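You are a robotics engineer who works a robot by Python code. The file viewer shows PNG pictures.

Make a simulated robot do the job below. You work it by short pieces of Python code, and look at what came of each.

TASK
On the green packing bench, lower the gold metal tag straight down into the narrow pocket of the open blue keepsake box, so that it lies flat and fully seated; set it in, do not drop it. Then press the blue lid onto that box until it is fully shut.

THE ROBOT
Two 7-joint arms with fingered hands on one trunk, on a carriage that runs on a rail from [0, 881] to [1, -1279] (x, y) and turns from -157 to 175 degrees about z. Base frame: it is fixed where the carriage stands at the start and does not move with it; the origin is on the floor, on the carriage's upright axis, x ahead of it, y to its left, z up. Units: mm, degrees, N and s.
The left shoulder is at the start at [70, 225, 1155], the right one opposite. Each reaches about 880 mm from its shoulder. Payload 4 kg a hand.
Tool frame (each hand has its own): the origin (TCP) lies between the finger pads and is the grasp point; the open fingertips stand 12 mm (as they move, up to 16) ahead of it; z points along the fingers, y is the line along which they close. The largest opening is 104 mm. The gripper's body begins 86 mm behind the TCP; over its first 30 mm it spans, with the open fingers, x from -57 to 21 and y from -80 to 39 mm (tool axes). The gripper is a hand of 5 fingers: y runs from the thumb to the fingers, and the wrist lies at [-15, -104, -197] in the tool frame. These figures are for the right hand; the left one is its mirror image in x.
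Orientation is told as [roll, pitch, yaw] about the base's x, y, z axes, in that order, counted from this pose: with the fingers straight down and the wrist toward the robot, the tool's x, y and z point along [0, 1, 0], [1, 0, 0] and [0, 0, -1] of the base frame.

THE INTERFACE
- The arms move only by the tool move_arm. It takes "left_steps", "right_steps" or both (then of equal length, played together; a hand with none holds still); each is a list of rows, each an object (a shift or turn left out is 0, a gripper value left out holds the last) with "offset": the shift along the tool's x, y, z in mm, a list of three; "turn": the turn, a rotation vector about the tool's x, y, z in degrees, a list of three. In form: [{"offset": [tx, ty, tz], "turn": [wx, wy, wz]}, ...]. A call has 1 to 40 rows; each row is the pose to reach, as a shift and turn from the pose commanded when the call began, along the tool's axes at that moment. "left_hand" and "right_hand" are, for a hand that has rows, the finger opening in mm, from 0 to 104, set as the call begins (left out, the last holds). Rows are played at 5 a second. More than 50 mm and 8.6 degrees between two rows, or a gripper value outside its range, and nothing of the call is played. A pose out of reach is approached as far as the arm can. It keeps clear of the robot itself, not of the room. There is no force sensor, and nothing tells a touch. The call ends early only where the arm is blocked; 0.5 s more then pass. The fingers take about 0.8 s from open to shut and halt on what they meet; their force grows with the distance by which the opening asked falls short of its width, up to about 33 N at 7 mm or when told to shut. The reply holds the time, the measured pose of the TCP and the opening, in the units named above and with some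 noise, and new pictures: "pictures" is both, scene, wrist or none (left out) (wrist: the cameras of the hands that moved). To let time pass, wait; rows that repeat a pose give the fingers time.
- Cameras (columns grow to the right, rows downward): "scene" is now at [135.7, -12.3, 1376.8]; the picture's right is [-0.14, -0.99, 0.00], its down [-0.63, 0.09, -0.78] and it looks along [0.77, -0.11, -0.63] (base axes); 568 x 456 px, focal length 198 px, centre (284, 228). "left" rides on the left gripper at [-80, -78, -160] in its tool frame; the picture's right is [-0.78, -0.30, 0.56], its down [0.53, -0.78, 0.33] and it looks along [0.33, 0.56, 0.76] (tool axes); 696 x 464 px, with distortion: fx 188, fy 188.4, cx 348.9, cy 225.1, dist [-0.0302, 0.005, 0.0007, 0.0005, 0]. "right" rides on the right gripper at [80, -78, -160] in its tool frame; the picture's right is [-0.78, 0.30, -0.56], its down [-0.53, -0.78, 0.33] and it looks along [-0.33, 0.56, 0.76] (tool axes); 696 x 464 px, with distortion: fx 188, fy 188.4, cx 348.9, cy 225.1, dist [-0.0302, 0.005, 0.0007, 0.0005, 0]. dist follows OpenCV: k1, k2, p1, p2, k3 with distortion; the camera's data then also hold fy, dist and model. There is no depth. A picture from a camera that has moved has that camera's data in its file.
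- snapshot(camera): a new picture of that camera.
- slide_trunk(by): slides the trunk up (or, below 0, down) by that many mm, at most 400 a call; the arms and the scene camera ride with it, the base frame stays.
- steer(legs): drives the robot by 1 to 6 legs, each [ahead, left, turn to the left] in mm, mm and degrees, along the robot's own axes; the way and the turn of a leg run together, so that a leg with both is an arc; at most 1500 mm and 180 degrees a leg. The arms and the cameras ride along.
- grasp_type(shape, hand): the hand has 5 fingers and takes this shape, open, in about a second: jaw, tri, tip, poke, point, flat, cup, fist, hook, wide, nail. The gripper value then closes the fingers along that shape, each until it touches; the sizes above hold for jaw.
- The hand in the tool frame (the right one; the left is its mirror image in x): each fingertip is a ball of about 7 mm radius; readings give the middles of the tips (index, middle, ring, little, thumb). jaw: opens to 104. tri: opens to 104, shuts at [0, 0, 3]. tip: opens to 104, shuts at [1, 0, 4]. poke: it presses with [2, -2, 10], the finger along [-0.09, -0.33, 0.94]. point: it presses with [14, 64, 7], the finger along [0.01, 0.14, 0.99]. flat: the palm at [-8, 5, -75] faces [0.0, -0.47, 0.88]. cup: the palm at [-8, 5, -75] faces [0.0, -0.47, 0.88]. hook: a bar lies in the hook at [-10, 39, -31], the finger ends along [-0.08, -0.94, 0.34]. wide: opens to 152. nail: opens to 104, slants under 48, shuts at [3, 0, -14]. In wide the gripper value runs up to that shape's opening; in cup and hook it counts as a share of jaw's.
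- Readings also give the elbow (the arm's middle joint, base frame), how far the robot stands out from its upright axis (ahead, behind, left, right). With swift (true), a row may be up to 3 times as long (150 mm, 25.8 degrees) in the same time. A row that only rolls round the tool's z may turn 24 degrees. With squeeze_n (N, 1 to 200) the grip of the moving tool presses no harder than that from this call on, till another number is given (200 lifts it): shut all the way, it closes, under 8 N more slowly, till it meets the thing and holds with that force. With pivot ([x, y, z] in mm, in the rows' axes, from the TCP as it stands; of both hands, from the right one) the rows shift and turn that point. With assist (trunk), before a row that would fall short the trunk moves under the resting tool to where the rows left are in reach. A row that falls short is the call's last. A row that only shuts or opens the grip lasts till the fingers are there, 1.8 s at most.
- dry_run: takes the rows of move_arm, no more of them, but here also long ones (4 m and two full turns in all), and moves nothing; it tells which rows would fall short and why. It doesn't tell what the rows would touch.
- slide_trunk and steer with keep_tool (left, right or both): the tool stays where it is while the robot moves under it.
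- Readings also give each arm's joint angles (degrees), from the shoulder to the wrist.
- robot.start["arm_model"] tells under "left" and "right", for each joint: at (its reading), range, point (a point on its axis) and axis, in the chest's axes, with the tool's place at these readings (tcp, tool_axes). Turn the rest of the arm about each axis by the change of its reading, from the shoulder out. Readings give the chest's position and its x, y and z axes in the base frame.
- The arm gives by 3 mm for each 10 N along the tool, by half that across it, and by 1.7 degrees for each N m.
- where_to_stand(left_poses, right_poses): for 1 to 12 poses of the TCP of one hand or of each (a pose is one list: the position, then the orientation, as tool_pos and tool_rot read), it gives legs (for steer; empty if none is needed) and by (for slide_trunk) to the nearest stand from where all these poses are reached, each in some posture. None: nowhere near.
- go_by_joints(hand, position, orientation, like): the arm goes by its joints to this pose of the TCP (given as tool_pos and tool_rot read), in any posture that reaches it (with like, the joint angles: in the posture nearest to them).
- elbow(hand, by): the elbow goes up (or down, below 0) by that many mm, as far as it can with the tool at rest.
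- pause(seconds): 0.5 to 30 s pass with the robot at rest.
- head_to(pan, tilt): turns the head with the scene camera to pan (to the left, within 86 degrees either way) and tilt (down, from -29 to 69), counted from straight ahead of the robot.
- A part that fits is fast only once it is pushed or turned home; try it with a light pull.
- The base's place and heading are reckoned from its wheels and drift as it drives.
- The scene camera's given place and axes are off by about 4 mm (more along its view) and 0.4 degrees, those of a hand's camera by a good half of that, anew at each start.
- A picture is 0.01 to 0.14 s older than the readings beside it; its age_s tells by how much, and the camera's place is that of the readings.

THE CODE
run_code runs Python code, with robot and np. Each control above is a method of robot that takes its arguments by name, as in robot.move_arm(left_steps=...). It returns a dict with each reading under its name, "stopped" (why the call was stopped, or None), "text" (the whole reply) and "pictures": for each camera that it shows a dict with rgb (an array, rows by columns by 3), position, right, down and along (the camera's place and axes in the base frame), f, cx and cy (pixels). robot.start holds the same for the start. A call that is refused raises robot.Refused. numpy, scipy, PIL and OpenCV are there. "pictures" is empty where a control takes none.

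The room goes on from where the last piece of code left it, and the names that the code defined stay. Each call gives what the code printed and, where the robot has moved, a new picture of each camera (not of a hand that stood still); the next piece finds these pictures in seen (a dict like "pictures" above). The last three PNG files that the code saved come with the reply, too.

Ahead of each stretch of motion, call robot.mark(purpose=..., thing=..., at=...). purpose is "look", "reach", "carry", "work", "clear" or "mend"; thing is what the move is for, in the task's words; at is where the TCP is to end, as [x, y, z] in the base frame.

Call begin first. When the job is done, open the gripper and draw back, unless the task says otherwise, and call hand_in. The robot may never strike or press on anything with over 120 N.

Request:
begin()

```text
The code runs in /workdir/runs/start0.
time_s: 0.0
left_tool_pos: [593.5, 197.4, 1002.8]
left_tool_rot: [0.0, 0.0, 0.0]
left_width: 103.7
left_shape: jaw
left_fingertips: [[-5.7, 57.8, 2.2], [11.7, 58.4, 4.2], [28.4, 59.9, 0.0], [43.2, 56.1, -19.9], [0.0, -58.4, 1.9]]
left_joint angles: [47.4, 17.3, -16.6, 107.9, 20.9, -111.9, 22.2]
left_elbow: [323.2, 323.0, 948.8]
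right_tool_pos: [530.6, -330.3, 1101.4]
right_tool_rot: [-0.1, 0.0, 0.0]
right_width: 103.6
right_shape: jaw
right_fingertips: [[5.7, 57.8, 2.9], [-11.0, 59.2, 3.3], [-28.0, 59.2, -0.3], [-43.5, 56.9, -19.0], [-0.4, -58.8, 1.3]]
right_joint angles: [-15.7, 127.5, 20.4, 112.0, 99.8, -47.6, 42.0]
right_elbow: [146.5, -491.0, 1353.6]
trunk travel left (down, up): [-650.0, 290.0]
robot x, y, heading: [1.5, -0.7, 0.3]
stands out: [669.0, 228.0, 1101.0, 1499.0]
chest position: [0.3, -0.1, 1154.3]
chest axes: [[1.0, 0.0, 0.0], [0.0, 1.0, 0.0], [0.0, 0.0, 1.0]]
head pan, tilt: [-8.2, 39.2]
at 0 s; pictures: scene, right, left
```

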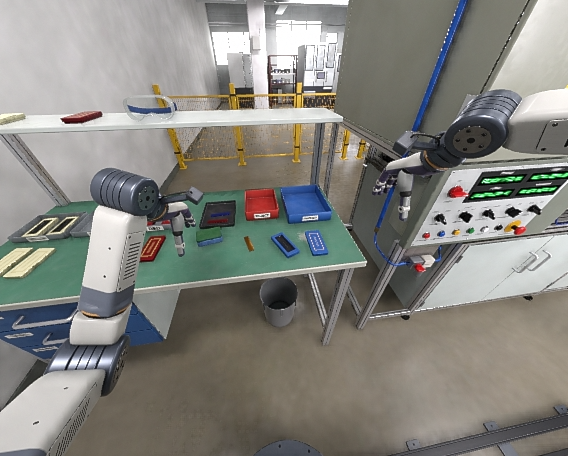

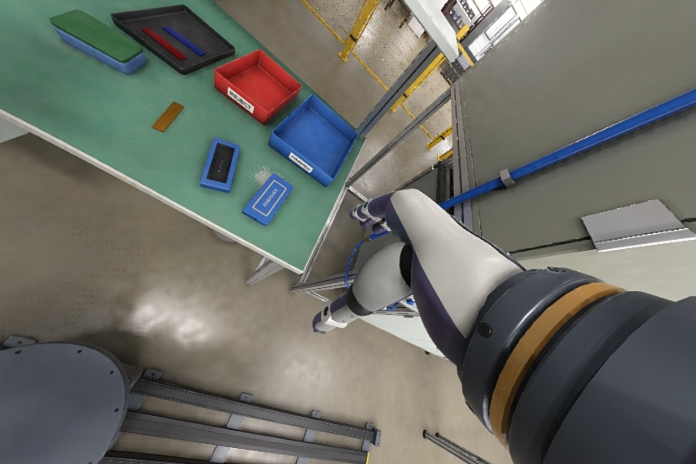

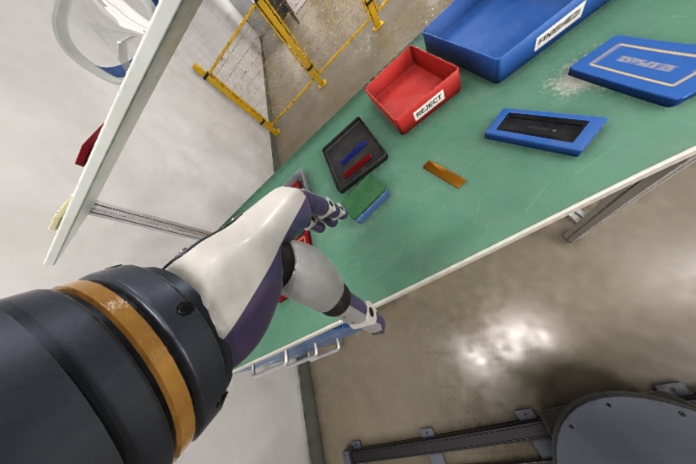

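```python
import cv2, json
from PIL import Image
S=robot.start
print(S.keys())
for k,v in S['pictures'].items():
    print(k,{a:(b if a!='rgb' else b.shape) for a,b in v.items()})
print(S['arm_model'])
def crop(p,box,s,name):
    im=Image.fromarray(p['rgb']).crop(box)
    im=im.resize((im.width*s,im.height*s),Image.BICUBIC); im.save(name)
P0=S['pictures']
crop(P0['scene'],(180,170,380,290),6,'a.png')
crop(P0['right'],(130,80,330,240),6,'b.png')
crop(P0['left'],(400,20,696,210),4,'c.png')
```

```text
dict_keys(['stopped', 'text', 'time_s', 'left_tool_pos', 'left_tool_rot', 'left_width', 'left_shape', 'left_fingertips', 'left_joint angles', 'left_elbow', 'right_tool_pos', 'right_tool_rot', 'right_width', 'right_shape', 'right_fingertips', 'right_joint angles', 'right_elbow', 'trunk travel left (down, up)', 'robot x, y, heading', 'stands out', 'chest position', 'chest axes', 'head pan, tilt', 'pictures', 'arm_model'])
scene {'position': array([ 135.7,  -12.3, 1376.8]), 'right': array([-0.1426, -0.9898,  0.    ]), 'down': array([-0.6251,  0.09  , -0.7754]), 'along': array([ 0.7675, -0.1106, -0.6315]), 'f': 198.3, 'cx': 284.0, 'cy': 228.0, 'age_s': 0.045, 'rgb': (456, 568, 3)}
right {'position': array([ 451.7, -250.1, 1261.3]), 'right': array([ 0.2972, -0.7754,  0.5571]), 'down': array([-0.7767, -0.5357, -0.3314]), 'along': array([ 0.5554, -0.3343, -0.7615]), 'f': 188.0, 'cx': 348.9, 'cy': 225.1, 'fy': 188.4, 'dist': array([-0.0302,  0.005 ,  0.0007,  0.0005,  0.    ]), 'model': 'radial', 'age_s': 0.019, 'rgb': (464, 696, 3)}
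left {'position': array([ 516. ,  117.7, 1163.8]), 'right': array([-0.2972, -0.7765, -0.5556]), 'down': array([-0.7763,  0.5353, -0.3328]), 'along': array([ 0.5559,  0.3324, -0.7619]), 'f': 188.0, 'cx': 348.9, 'cy': 225.1, 'fy': 188.4, 'dist': array([-0.0302,  0.005 ,  0.0007,  0.0005,  0.    ]), 'model': 'radial', 'age_s': 0.043, 'rgb': (464, 696, 3)}
{'left': {'at': [47.37, 17.27, -16.56, 107.87, 20.93, -111.93, 22.19], 'range': [[-66.0, 170.0], [-23.0, 147.0], [-147.0, 147.0], [2.0, 144.0], [-164.0, 164.0], [-115.0, 115.0], [-172.0, 172.0]], 'point': [[70.0, 155.0, 0.0], [70.0, 225.0, 0.0], [141.6, 255.3, -66.0], [323.1, 320.5, -206.9], [388.1, 288.6, -131.8], [488.5, 212.4, 45.6], [521.6, 212.4, 1.6]], 'axis': [[0.0, -1.0, 0.0], [0.6773, 0.0, 0.7358], [-0.7026, -0.2968, 0.6467], [0.0163, -0.9153, -0.4024], [-0.4614, 0.3502, -0.8151], [-0.3016, -0.926, -0.2271], [-0.6016, 0.0001, 0.7988]], 'slides': [False, False, False, False, False, False, False], 'tcp': [592.9, 197.4, -151.7], 'tool_axes': [[-0.0001, 1.0, -0.0001], [1.0, 0.0001, -0.0003], [-0.0003, -0.0001, -1.0]]}, 'right': {'at': [-15.68, 127.53, 20.43, 112.0, 99.83, -47.64, 41.97], 'range': [[-66.0, 170.0], [-23.0, 147.0], [-147.0, 147.0], [2.0, 144.0], [-164.0, 164.0], [-115.0, 115.0], [-172.0, 172.0]], 'point': [[70.0, -155.0, 0.0], [70.0, -225.0, 0.0], [86.8, -305.9, 59.8], [145.5, -490.4, 199.7], [242.3, -452.9, 189.4], [426.0, -345.4, 144.2], [459.1, -345.4, 100.3]], 'axis': [[0.0, -1.0, 0.0], [-0.9628, 0.0, 0.2702], [0.1646, -0.7931, 0.5864], [-0.1352, 0.5708, 0.8099], [0.8442, 0.4943, -0.2074], [0.5342, -0.7435, 0.4024], [0.6018, 0.0002, -0.7986]], 'slides': [False, False, False, False, False, False, False], 'tcp': [530.4, -330.3, -53.0], 'tool_axes': [[-0.0001, 1.0, 0.0001], [1.0, 0.0001, 0.0], [0.0, 0.0001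, -1.0]]}}
at 0 s; pictures: a.png, b.png, c.png
```

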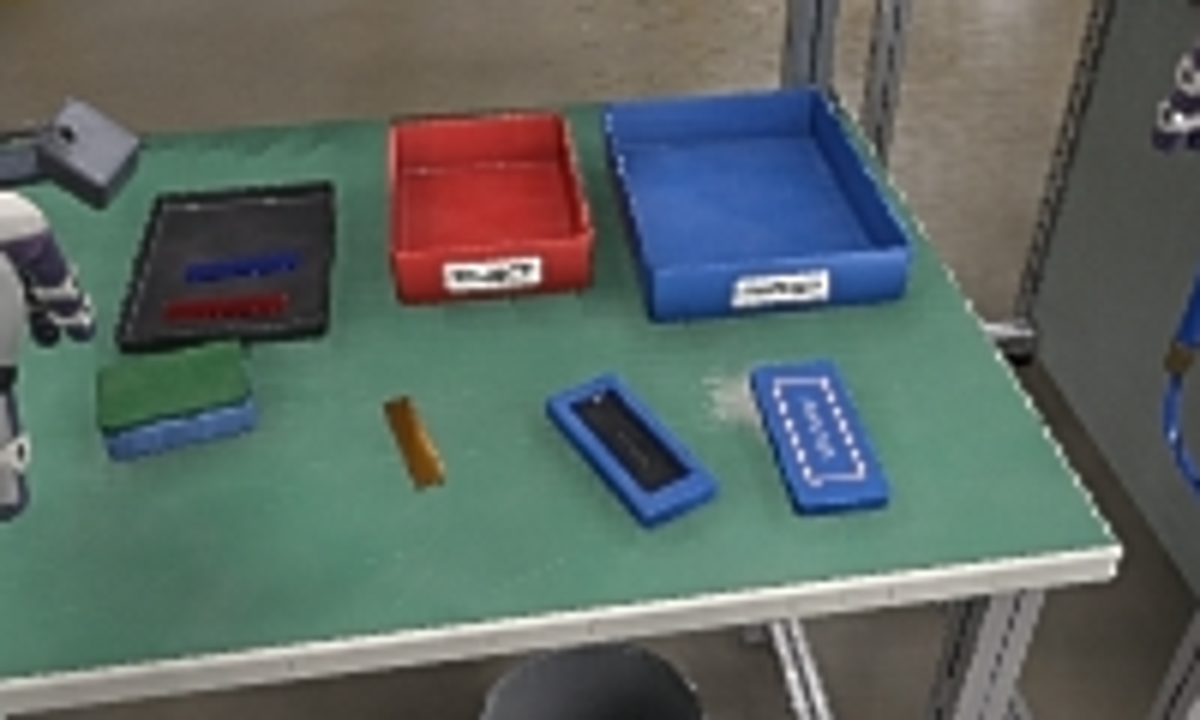

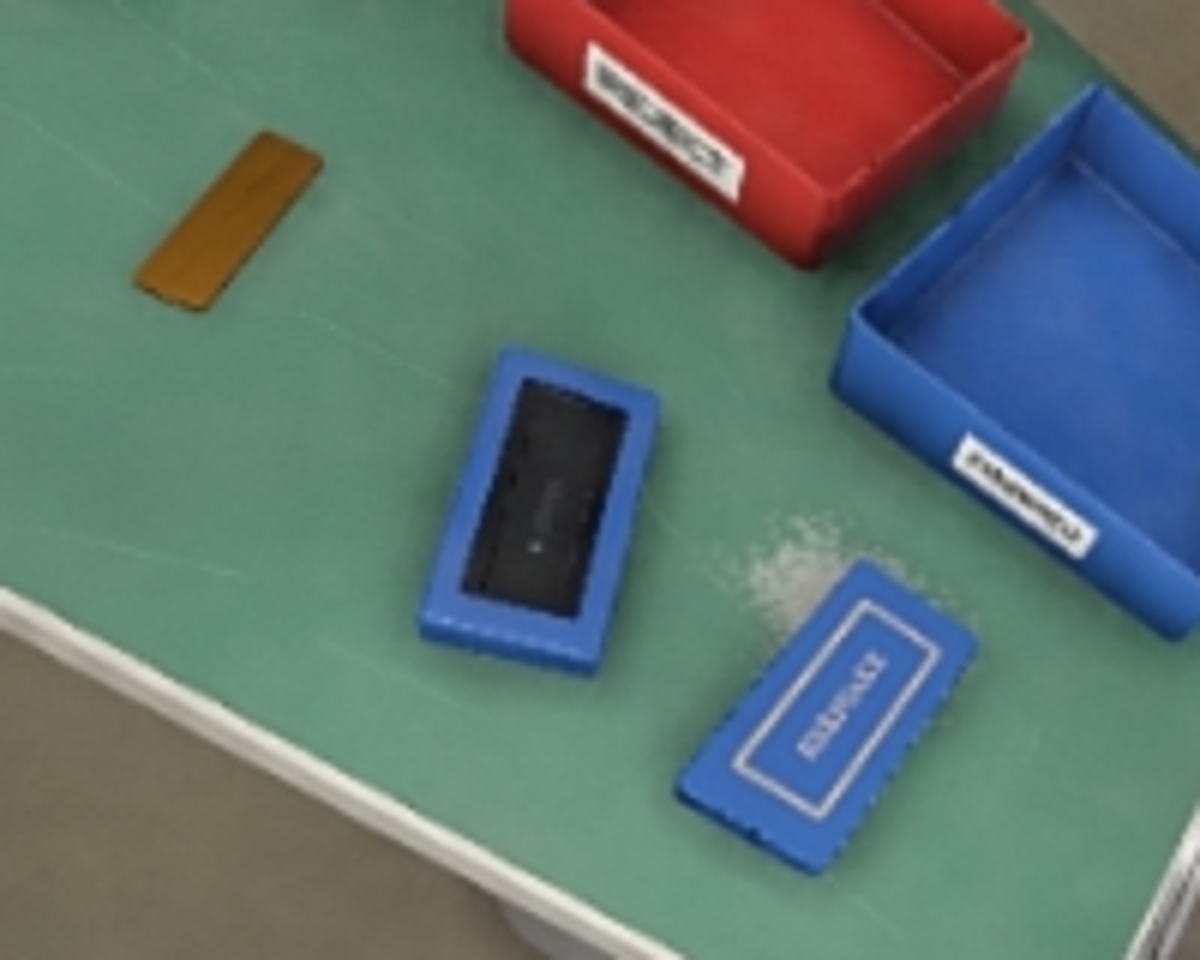

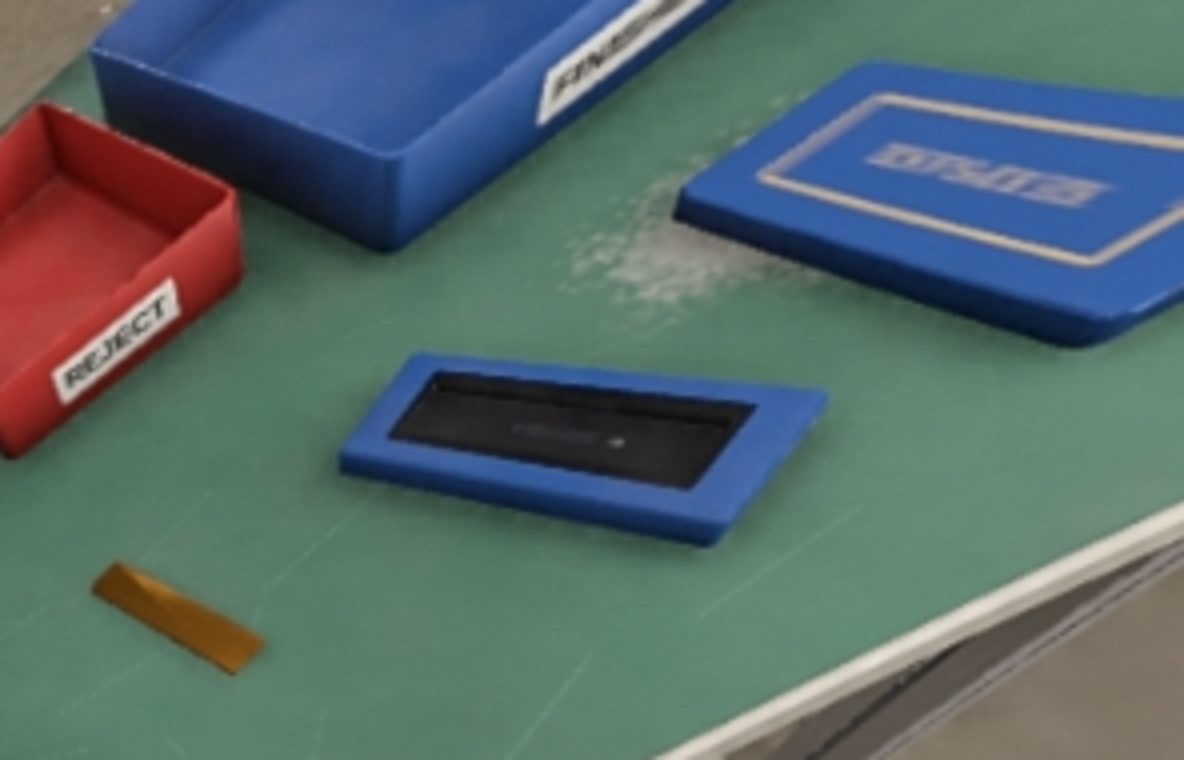

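```python
from scipy.spatial.transform import Rotation as Rot
from scipy.optimize import least_squares
def Kd(p):
    K=np.array([[p['f'],0,p['cx']],[0,p.get('fy',p['f']),p['cy']],[0,0,1.]])
    return K,np.array(p.get('dist',np.zeros(5)),float)
def Rc(p):
    M=np.array([p['right'],p['down'],p['along']],float)
    u,s,vt=np.linalg.svd(M); return u@vt
def ray(p,uv):
    K,d=Kd(p)
    x=cv2.undistortPointsIter(np.array([[uv]],float),K,d,None,None,(3,100,1e-9))[0,0]
    r=Rc(p).T@np.array([x[0],x[1],1]); return np.array(p['position'],float),r/np.linalg.norm(r)
def proj(p,X):
    K,d=Kd(p); X=np.atleast_2d(X).astype(float)
    c=(X-p['position'])@Rc(p).T
    return cv2.projectPoints(c.reshape(-1,1,3),np.zeros(3),np.zeros(3),K,d)[0].reshape(-1,2)
def onz(p,uv,z):
    o,r=ray(p,uv); return o+r*(z-o[2])/r[2]
def tri(obs):
    A=np.zeros((3,3));b=np.zeros(3)
    for p,uv in obs:
        o,r=ray(p,uv);M=np.eye(3)-np.outer(r,r);A+=M;b+=M@o
    X=np.linalg.solve(A,b)
    return X,[np.round(proj(p,X)[0]-uv,1) for p,uv in obs]
def avg(cam,n=8):
    ps=[robot.snapshot(camera=cam)['pictures'][cam] for _ in range(n)]
    q=dict(ps[0]); q['rgb']=np.mean([p['rgb'].astype(float) for p in ps],0).round().astype(np.uint8)
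    for k in ['position','right','down','along']: q[k]=np.mean([p[k] for p in ps],0)
    return q
A0={c:avg(c) for c in ['scene','left','right']}
for c in A0: print(c,A0[c]['position'],A0[c]['along'])
def cu(box,s,x,y): return (box[0]+(x+.5)/s-.5,box[1]+(y+.5)/s-.5)
a=lambda x,y:(A0['scene'],cu((180,170),6,x,y)); b=lambda x,y:(A0['right'],cu((130,80),6,x,y)); c=lambda x,y:(A0['left'],cu((400,20),4,x,y))
pts={'tag FL':[a(383,402),b(264,128),c(90,590)],'tag FR':[a(408,396),b(326,160),c(117,561)],'tag NR':[a(445,483),b(203,313),c(267,642)],'tag NL':[a(417,490),b(132,284),c(234,676)],
'pk FL':[a(570,402),b(524,377),c(388,438)],'pk FR':[a(608,388),b(629,409),c(435,371)],'pk NR':[a(692,472),b(578,619),c(757,405)],'pk NL':[a(648,493),b(461,592),c(691,490)],
'lidin FL':[a(776,382),b(864,600),c(760,177)],'lidin FR':[a(822,379),b(940,649),c(881,97)],'lidin NL':[a(810,484),b(734,766),c(1098,263)]}
for k,v in pts.items():
    X,e=tri(v); X2,e2=tri(v[1:]); print(k,X.round(1),e,X2.round(1),e2)
crop(A0['right'],(130,80,330,240),6,'b.png')
crop(A0['left'],(460,20,696,180),6,'c.png')
```

```text
scene [ 135.7  -12.3 1376.8] [ 0.7675 -0.1106 -0.6315]
left [ 516.   117.7 1163.8] [ 0.5559  0.3324 -0.7619]
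right [ 451.7 -250.1 1261.3] [ 0.5554 -0.3343 -0.7615]
tag FL [775.2  66.1 826.6] [array([ 0.2, -0.5]), array([0.1, 0.1]), array([-0.1,  1.2])] [774.6  65.  829.1] [array([ 0.2, -0.3]), array([0.3, 0.3])]
tag FR [780.7  48.1 825.6] [array([ 0.4, -0.5]), array([-0. , -0.1]), array([-0.2,  1.6])] [779.9  46.6 828.4] [array([ 0.3, -0.5]), array([0.4, 0.5])]
tag NR [696.5  25.3 822.7] [array([ 0.3, -1. ]), array([0.2, 0.7]), array([-0.4,  2.1])] [696.   23.9 827.4] [array([ 0.3, -0.3]), array([0.3, 0.4])]
tag NL [691.4  43.8 822.9] [array([ 0.2, -0.8]), array([0.3, 0.6]), array([-0.3,  1.6])] [690.9  42.6 826.8] [array([ 0.3, -0.3]), array([0.2, 0.3])]
pk FL [738.3 -59.5 842.1] [array([-0.2, -0.3]), array([0.5, 0.1]), array([0.7, 0.8])] [738.3 -59.  843.3] [array([ 0.3, -0.4]), array([0.4, 0.6])]
pk FR [753.9 -89.4 840.1] [array([ 0.2, -0.7]), array([-0. ,  0.2]), array([-0.2,  1.9])] [753.7 -89.9 842.8] [array([ 0.2, -0.4]), array([0.3, 0.5])]
pk NR [ 664.7 -130.3  840.1] [array([-0.1, -0.7]), array([0.3, 0.5]), array([-0. ,  1.7])] [ 664.8 -129.8  842.7] [array([ 0.2, -0.3]), array([0.4, 0.4])]
pk NL [650.4 -99.  839.9] [array([-0.3, -0.6]), array([0.6, 0.5]), array([0.5, 1.4])] [650.5 -98.3 842.2] [array([ 0.3, -0.3]), array([0.4, 0.5])]
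lidin FL [ 743.2 -201.5  839. ] [array([-0.8, -0.4]), array([0.9, 0.5]), array([1.7, 0.7])] [ 743.1 -199.3  840.9] [array([ 0.3, -0.4]), array([0.5, 0.7])]
lidin FR [ 743.6 -236.2  838.2] [array([-0.4, -0.6]), array([0.4, 0.6]), array([0.4, 1.2])] [ 743.5 -234.7  840.7] [array([ 0.1, -0.1]), array([0.2, 0.3])]
lidin NL [ 648.4 -202.1  836.8] [array([-0.5, -0.9]), array([0.7, 0.9]), array([0.2, 2.5])] [ 648.7 -200.3  840.6] [array([ 0.3, -0.3]), array([0.6, 0.6])]
at 0 s; pictures: b.png, c.png
```

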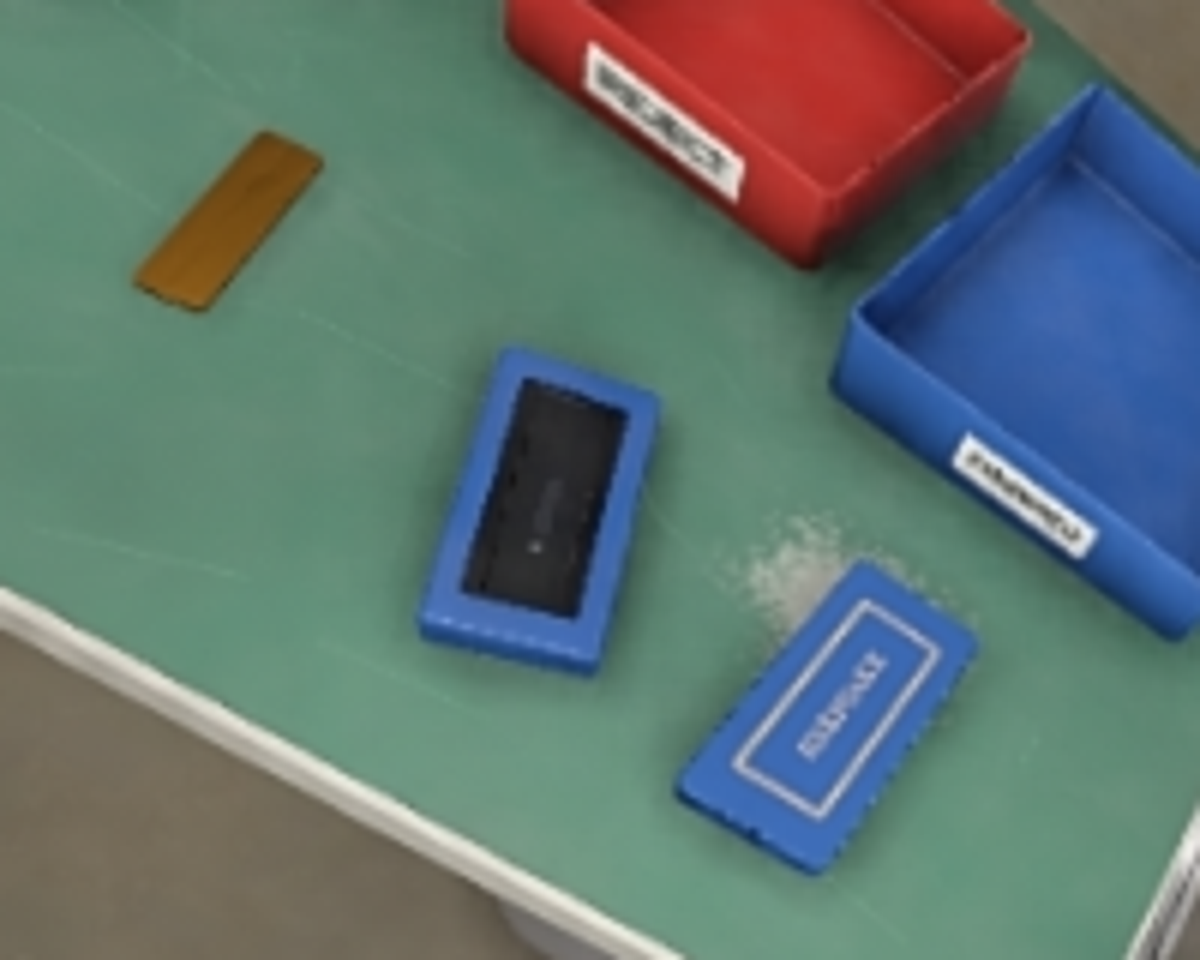

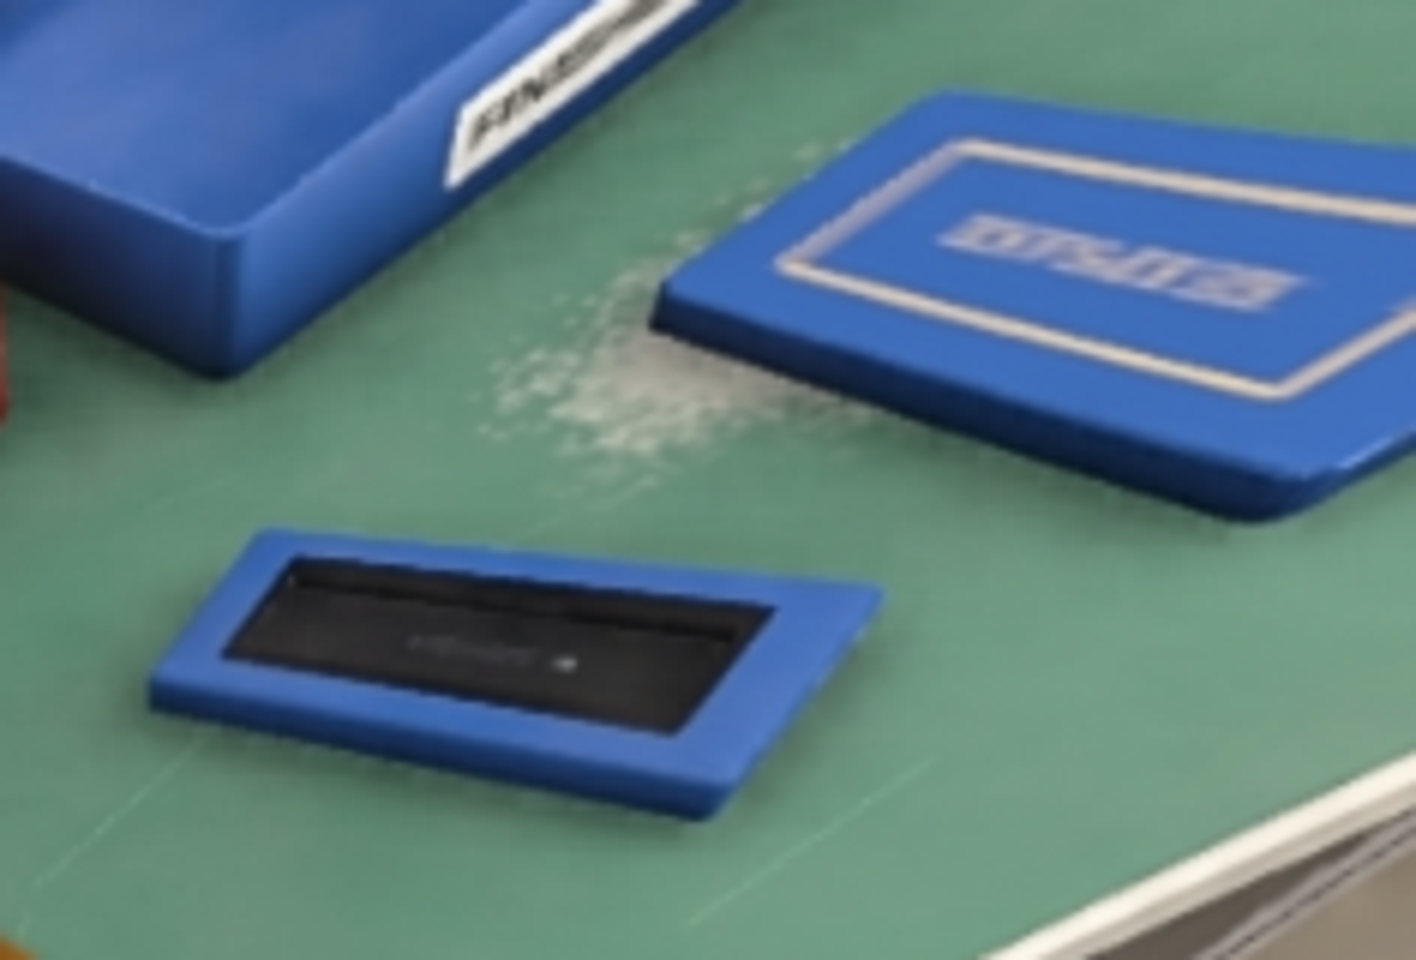

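```python
def ortho(p,c,z,half=(80,80),s=6,yaw=0,grid=10,gain=1.0):
    # image up = +x(base, rotated by yaw), image left = +y
    H=int(2*half[0]*s);W=int(2*half[1]*s)
    u=(half[0]-(np.arange(H)+.5)/s)[:,None]*np.ones((1,W)); v=(half[1]-(np.arange(W)+.5)/s)[None,:]*np.ones((H,1))
    t=np.radians(yaw);X=np.stack([c[0]+u*np.cos(t)-v*np.sin(t),c[1]+u*np.sin(t)+v*np.cos(t),np.full_like(u,z)],-1).reshape(-1,3)
    K,d=Kd(p);cc=(X-p['position'])@Rc(p).T;x=cc[:,0]/cc[:,2];y=cc[:,1]/cc[:,2];r2=x*x+y*y
    f=1+d[0]*r2+d[1]*r2**2+d[4]*r2**3
    xd=x*f+2*d[2]*x*y+d[3]*(r2+2*x*x);yd=y*f+d[2]*(r2+2*y*y)+2*d[3]*x*y
    im=cv2.remap(p['rgb'],(K[0,0]*xd+K[0,2]).reshape(H,W).astype(np.float32),(K[1,1]*yd+K[1,2]).reshape(H,W).astype(np.float32),cv2.INTER_CUBIC)
    if gain!=1: im=(255*(im/255.)**(1/gain)).astype(np.uint8)
    if grid:
        o=im.copy()
        for g in np.arange(-200,201,grid):
            col=(255,255,0) if g==0 else (255,255,255)
            r=int(round((half[0]-g)*s));q=int(round((half[1]-g)*s))
            if 0<=r<H: cv2.line(o,(0,r),(W,r),col,1); cv2.putText(im,str(g),(2,r-2),0,.4,(255,255,0),1);cv2.putText(o,str(g),(2,r-2),0,.4,(255,255,0),1)
            if 0<=q<W: cv2.line(o,(q,0),(q,H),col,1); cv2.putText(im,str(g),(q+2,12),0,.4,(255,255,0),1);cv2.putText(o,str(g),(q+2,12),0,.4,(255,255,0),1)
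        im=cv2.addWeighted(im,.7,o,.3,0)
    return im
def sv(ims,n): Image.fromarray(np.hstack(ims)).save(n)
sv([ortho(A0[k],(735.3,44.5),827.8,(60,30),7,15) for k in ['left','right','scene']],'a.png')
sv([ortho(A0[k],(701.8,-94.2),842.7,(75,45),6,24.2,gain=1.5) for k in ['left','right','scene']],'b.png')
sv([ortho(A0[k],(696,-217.5),840.7,(75,45),6,0) for k in ['left','right','scene']],'c.png')
```

```text
at 0 s; pictures: a.png, b.png, c.png
```

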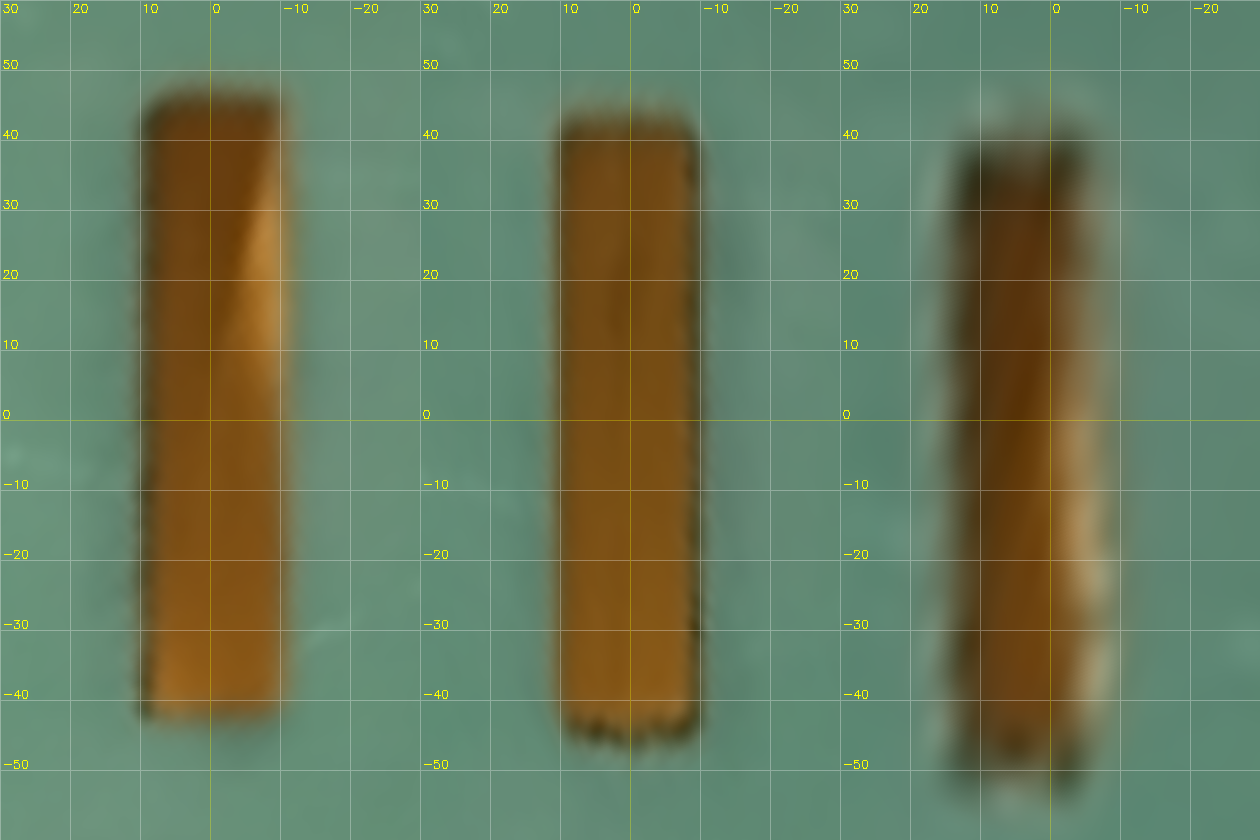

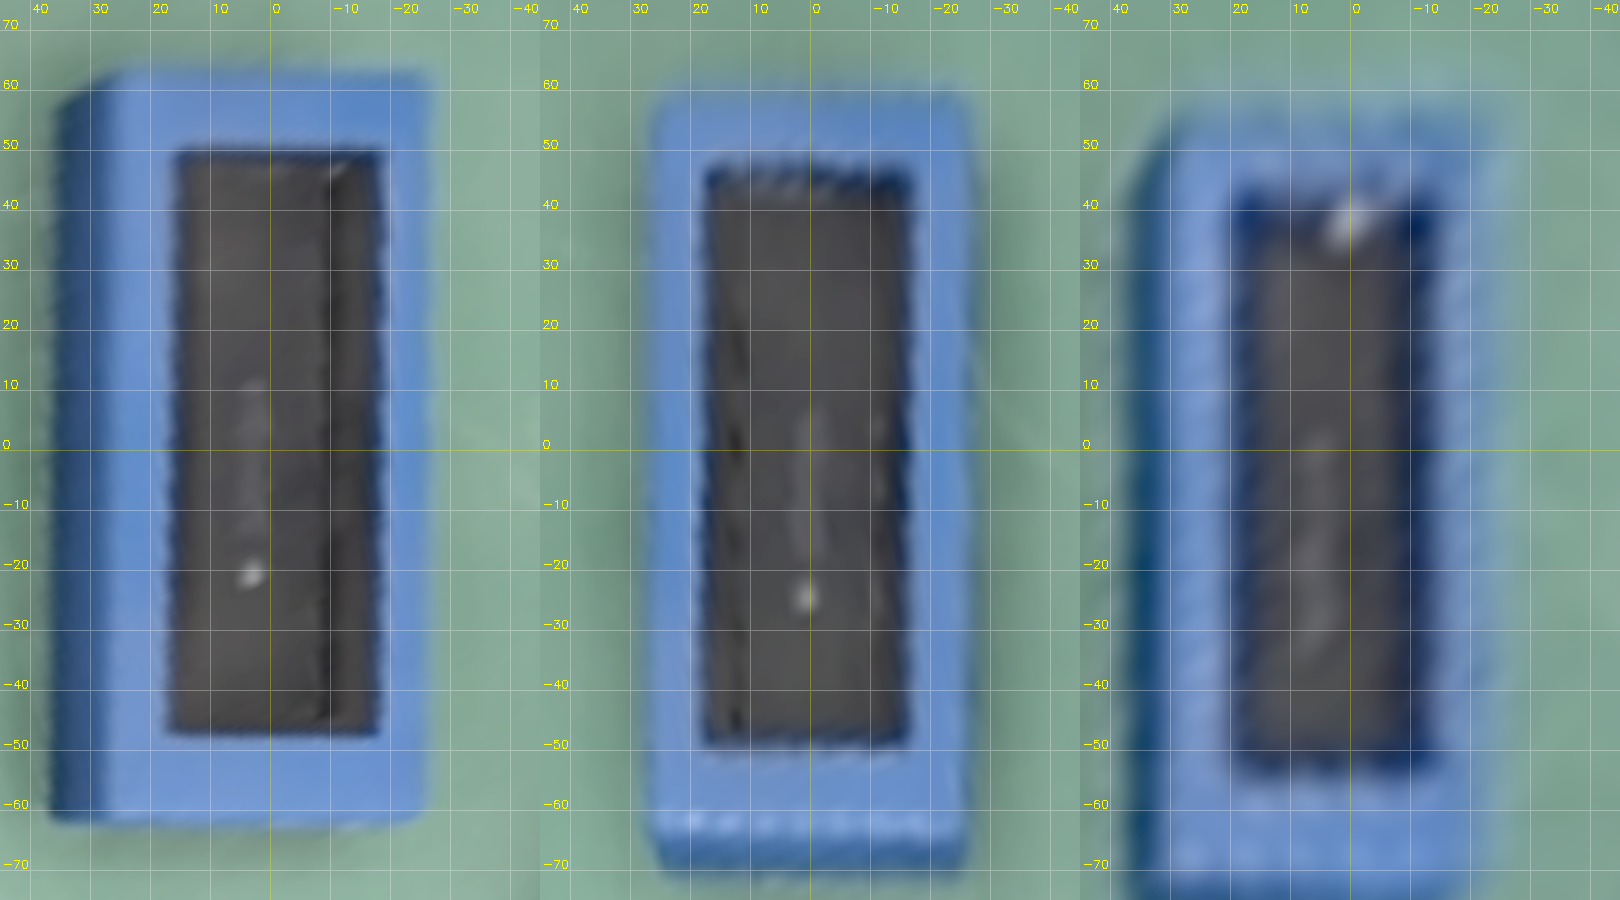

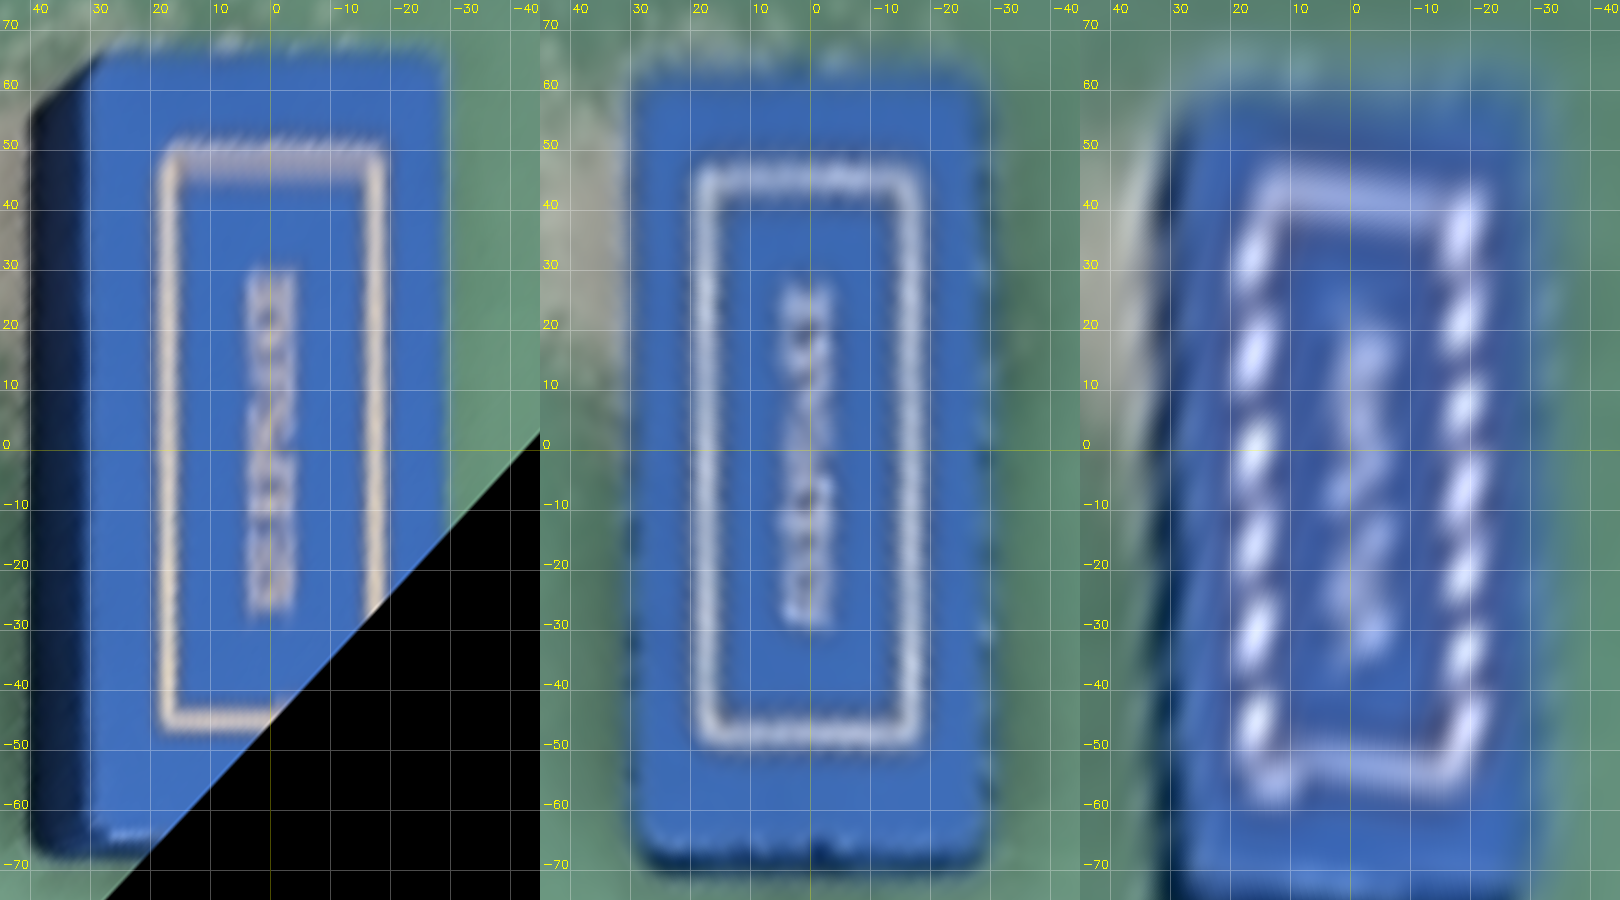

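```python
for uv in [(358,328),(406,318),(530,298),(326,344),(270,440)]:
    print('floor',uv,onz(A0['scene'],uv,0).round())
print('bench corner',onz(A0['scene'],(366,262),826).round(), onz(A0['scene'],(0,300),826).round())
crop(A0['scene'],(284,60,568,340),4,'a.png')
crop(A0['right'],(300,0,696,300),3,'b.png')
crop(A0['scene'],(0,70,360,300),4,'c.png')
poses=[[735,44.5,815,0,0,-75],[735,44.5,900,0,0,-75],[702,-94,830,0,0,-66],[696,-217.5,835,0,0,-90],[696,-217.5,900,0,0,-90]]
print(robot.where_to_stand(left_poses=poses)['text'])
```

```text
floor (358, 328) [ 673. -597.    0.]
floor (406, 318) [ 690. -962.    0.]
floor (530, 298) [  698. -2000.     0.]
floor (326, 344) [ 607. -352.    0.]
floor (270, 440) [239.  40.   0.]
bench corner [ 569. -376.  826.] [585. 796. 826.]
legs: [[0.0, 0.0, -60.0]]
by: 0.0
at 0 s; pictures: scene, a.png, b.png, c.png
```

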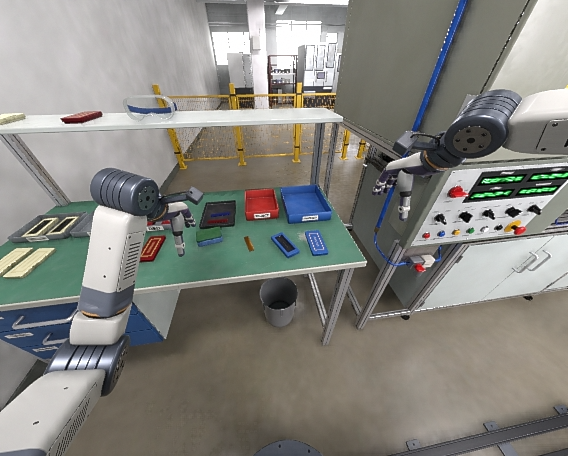

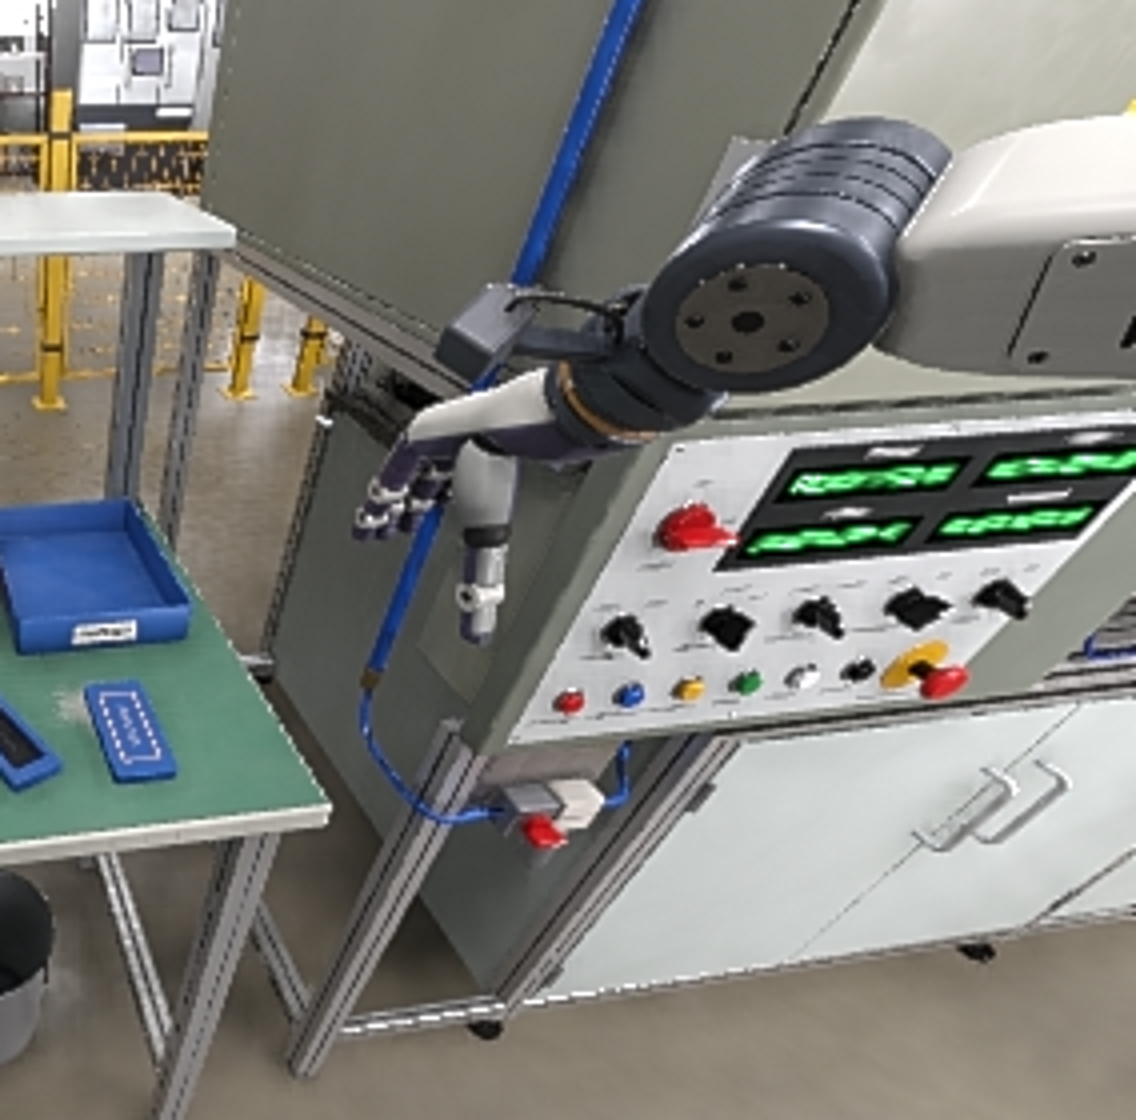

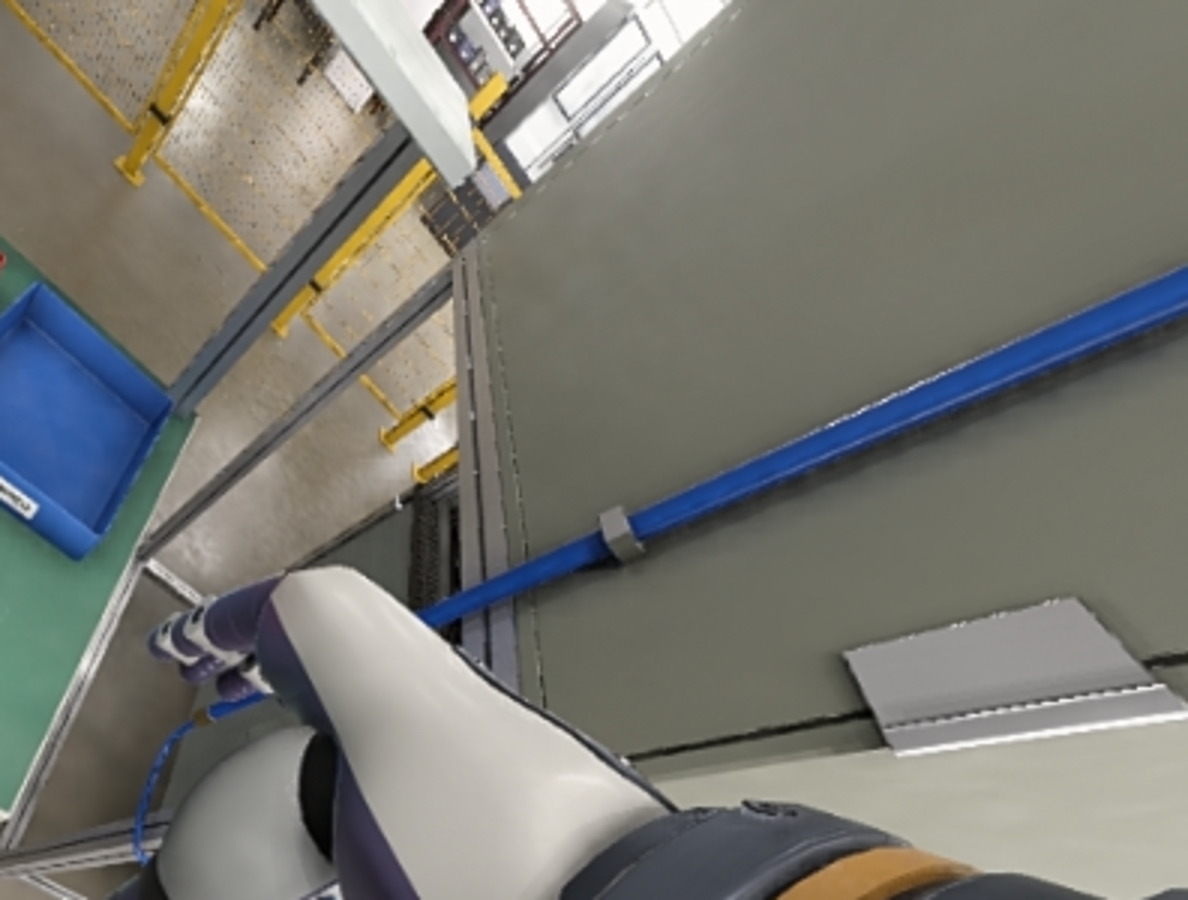

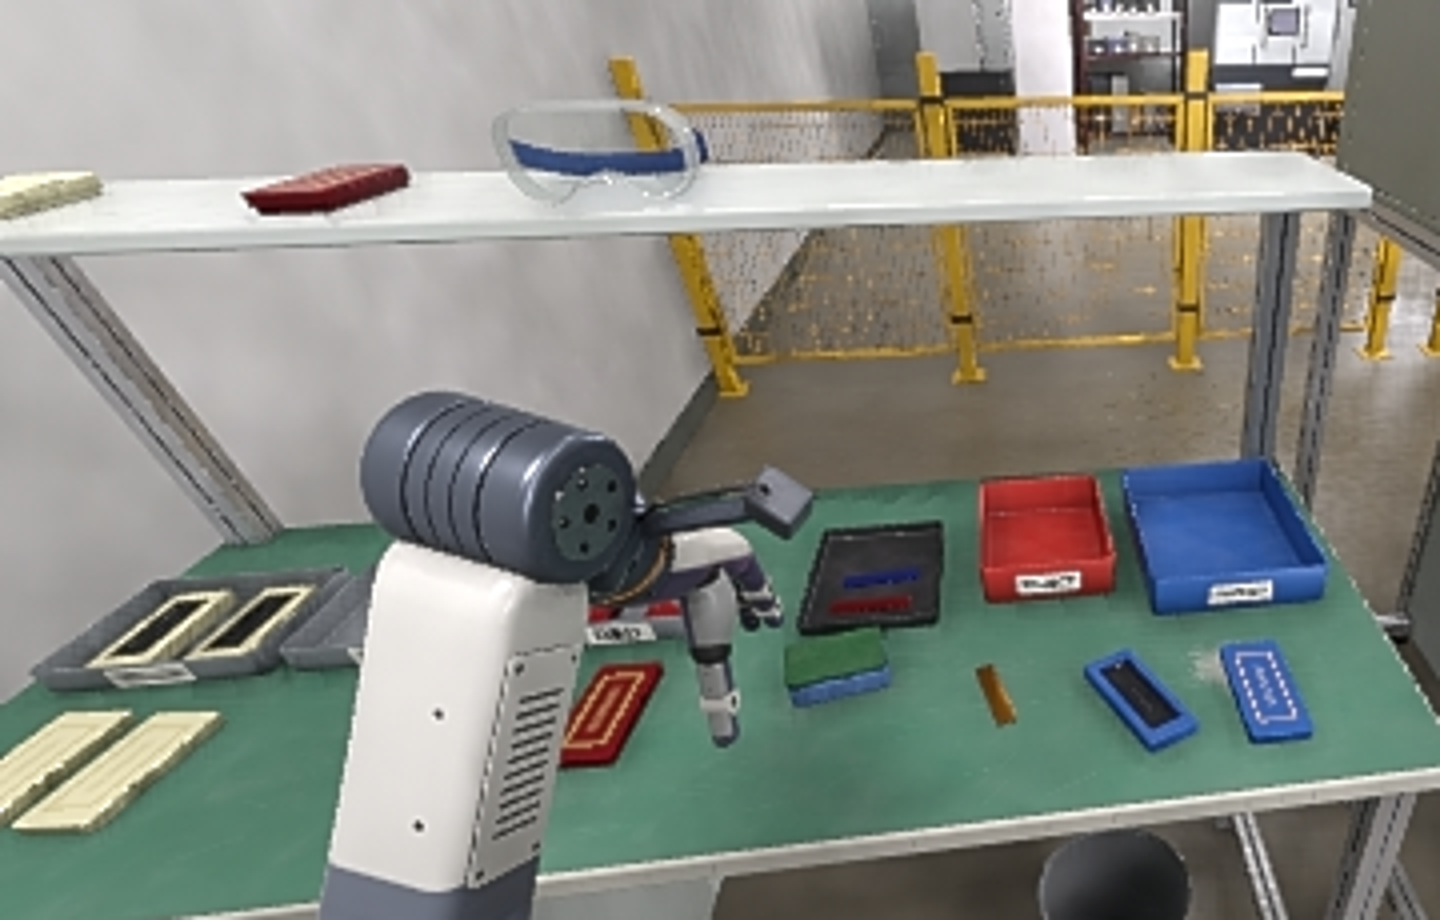

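```python
print('shelf corner',tri([(A0['scene'],(342.3,121)),(A0['right'],(450.7,62))]))
R0=np.array([[0,1,0],[1,0,0],[0,0,-1.]]).T
def Rt(rpy): return Rot.from_euler('xyz',rpy,degrees=True).as_matrix()@R0
AM=S['arm_model']['left']
def fk(q):
    R=np.eye(3);t=np.zeros(3);pts=[]
    for i in range(7):
        p=np.array(AM['point'][i]);ax=np.array(AM['axis'][i]);ax=ax/np.linalg.norm(ax)
        pts.append(R@p+t)
        Ri=Rot.from_rotvec(ax*np.radians(q[i]-AM['at'][i])).as_matrix()
        t=R@(p-Ri@p)+t;R=R@Ri
    return R@np.array(AM['tcp'])+t,R@np.array(AM['tool_axes']).T,pts
lo,hi=np.array(AM['range']).T
def ik(pos,rpy,head,y0,zc,q0,w=0.02):
    Rb=Rot.from_euler('z',head,degrees=True).as_matrix();c=np.array([0,y0,zc])
    pt=Rb.T@(np.array(pos)-c);Rr=Rb.T@Rt(rpy)
    def f(q):
        p,R,_=fk(q);return np.r_[p-pt,300*Rot.from_matrix(R@Rr.T).as_rotvec(),w*(q-q0)]
    r=least_squares(f,np.clip(q0,lo+.1,hi-.1),bounds=(lo,hi))
    return r.x,np.linalg.norm(r.fun[:6]),Rb@fk(r.x)[2][3]+c
for head in [-25,-35,-45,-60]:
    q=np.array(AM['at']);print(head)
    for P in [[680,80,930,0,0,-60]]+poses+[[702,-94,900,0,0,-66]]:
        q,e,el=ik(P[:3],P[3:],head,0,1154,q);print('  ',P,q.round(),round(e,1),el.round())
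```

```text
shelf corner (array([ 940.03502751, -351.35624922, 1211.43885286]), [array([-0.6,  1.2]), array([ 2.6, -1.4])])
-25
   [680, 80, 930, 0, 0, -60] [  36.   31.    6.   93.   51. -101.  -29.] 0.0 [401. 255. 929.]
   [735, 44.5, 815, 0, 0, -75] [ 41.  26.  -0.  64.  52. -88. -57.] 0.0 [418. 216. 937.]
   [735, 44.5, 900, 0, 0, -75] [ 47.  27.  -0.  69.  53. -96. -51.] 0.0 [438. 216. 964.]
   [702, -94, 830, 0, 0, -66] [ 42.  14.  -8.  73.  38. -83. -35.] 0.0 [404. 145. 920.]
   [696, -217.5, 835, 0, 0, -90] [ 60.   2. -12.  40.  43. -79. -59.] 0.0 [ 437.   50. 1002.]
   [696, -217.5, 900, 0, 0, -90] [ 64.   2. -12.  45.  43. -86. -54.] 0.0 [ 446.   49. 1020.]
   [702, -94, 900, 0, 0, -66] [ 47.  11.  -3.  76.  35. -93. -33.] 0.0 [419. 124. 940.]
-35
   [680, 80, 930, 0, 0, -60] [  25.   34.   24.  100.   51. -106.  -31.] 0.0 [409. 231. 912.]
   [735, 44.5, 815, 0, 0, -75] [ 30.  31.  16.  73.  51. -92. -57.] 0.0 [422. 201. 914.]
   [735, 44.5, 900, 0, 0, -75] [  37.   34.   15.   78.   52. -102.  -50.] 0.0 [447. 200. 942.]
   [702, -94, 830, 0, 0, -66] [ 33.  19.   7.  83.  37. -88. -35.] 0.0 [407. 129. 895.]
   [696, -217.5, 835, 0, 0, -90] [ 50.  11.  -2.  58.  40. -87. -55.] 0.0 [443.  43. 953.]
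   [696, -217.5, 900, 0, 0, -90] [ 54.  12.  -2.  62.  41. -94. -50.] 0.0 [456.  38. 975.]
   [702, -94, 900, 0, 0, -66] [ 39.  17.  10.  86.  34. -99. -34.] 0.0 [427. 104. 916.]
-45
   [680, 80, 930, 0, 0, -60] [  17.   34.   45.  104.   49. -113.  -36.] 0.0 [418. 187. 897.]
   [735, 44.5, 815, 0, 0, -75] [ 20.  33.  36.  79.  49. -98. -60.] 0.0 [424. 170. 897.]
   [735, 44.5, 900, 0, 0, -75] [  26.   37.   35.   84.   51. -107.  -53.] 0.0 [453. 170. 925.]
   [702, -94, 830, 0, 0, -66] [ 25.  21.  24.  91.  35. -94. -38.] 0.0 [405.  98. 876.]
   [696, -217.5, 835, 0, 0, -90] [ 41.  17.  12.  70.  38. -94. -55.] 0.0 [442.  23. 922.]
   [696, -217.5, 900, 0, 0, -90] [  46.   18.   11.   74.   38. -101.  -50.] 0.0 [459.  13. 944.]
   [702, -94, 900, 0, 0, -66] [  33.   21.   26.   94.   32. -105.  -37.] 0.0 [430.  70. 898.]
-60
   [680, 80, 930, 0, 0, -60] [  -2.   37.   73.  106.   55. -115.  -39.] 0.0 [420. 166. 895.]
   [735, 44.5, 815, 0, 0, -75] [   0.   37.   61.   83.   54. -101.  -62.] 0.0 [425. 151. 893.]
   [735, 44.5, 900, 0, 0, -75] [   3.   43.   62.   87.   57. -109.  -54.] 0.0 [455. 155. 920.]
   [702, -94, 830, 0, 0, -66] [  9.  28.  46.  98.  42. -96. -39.] 0.0 [408.  86. 866.]
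   [696, -217.5, 835, 0, 0, -90] [ 25.  29.  29.  82.  44. -98. -52.] 0.0 [450.  15. 897.]
   [696, -217.5, 900, 0, 0, -90] [  31.   32.   27.   86.   45. -105.  -47.] 0.0 [472.   5. 919.]
   [702, -94, 900, 0, 0, -66] [  18.   30.   47.  101.   39. -109.  -37.] 0.0 [438.  54. 884.]
at 0 s; pictures: none, as the robot has not moved
```

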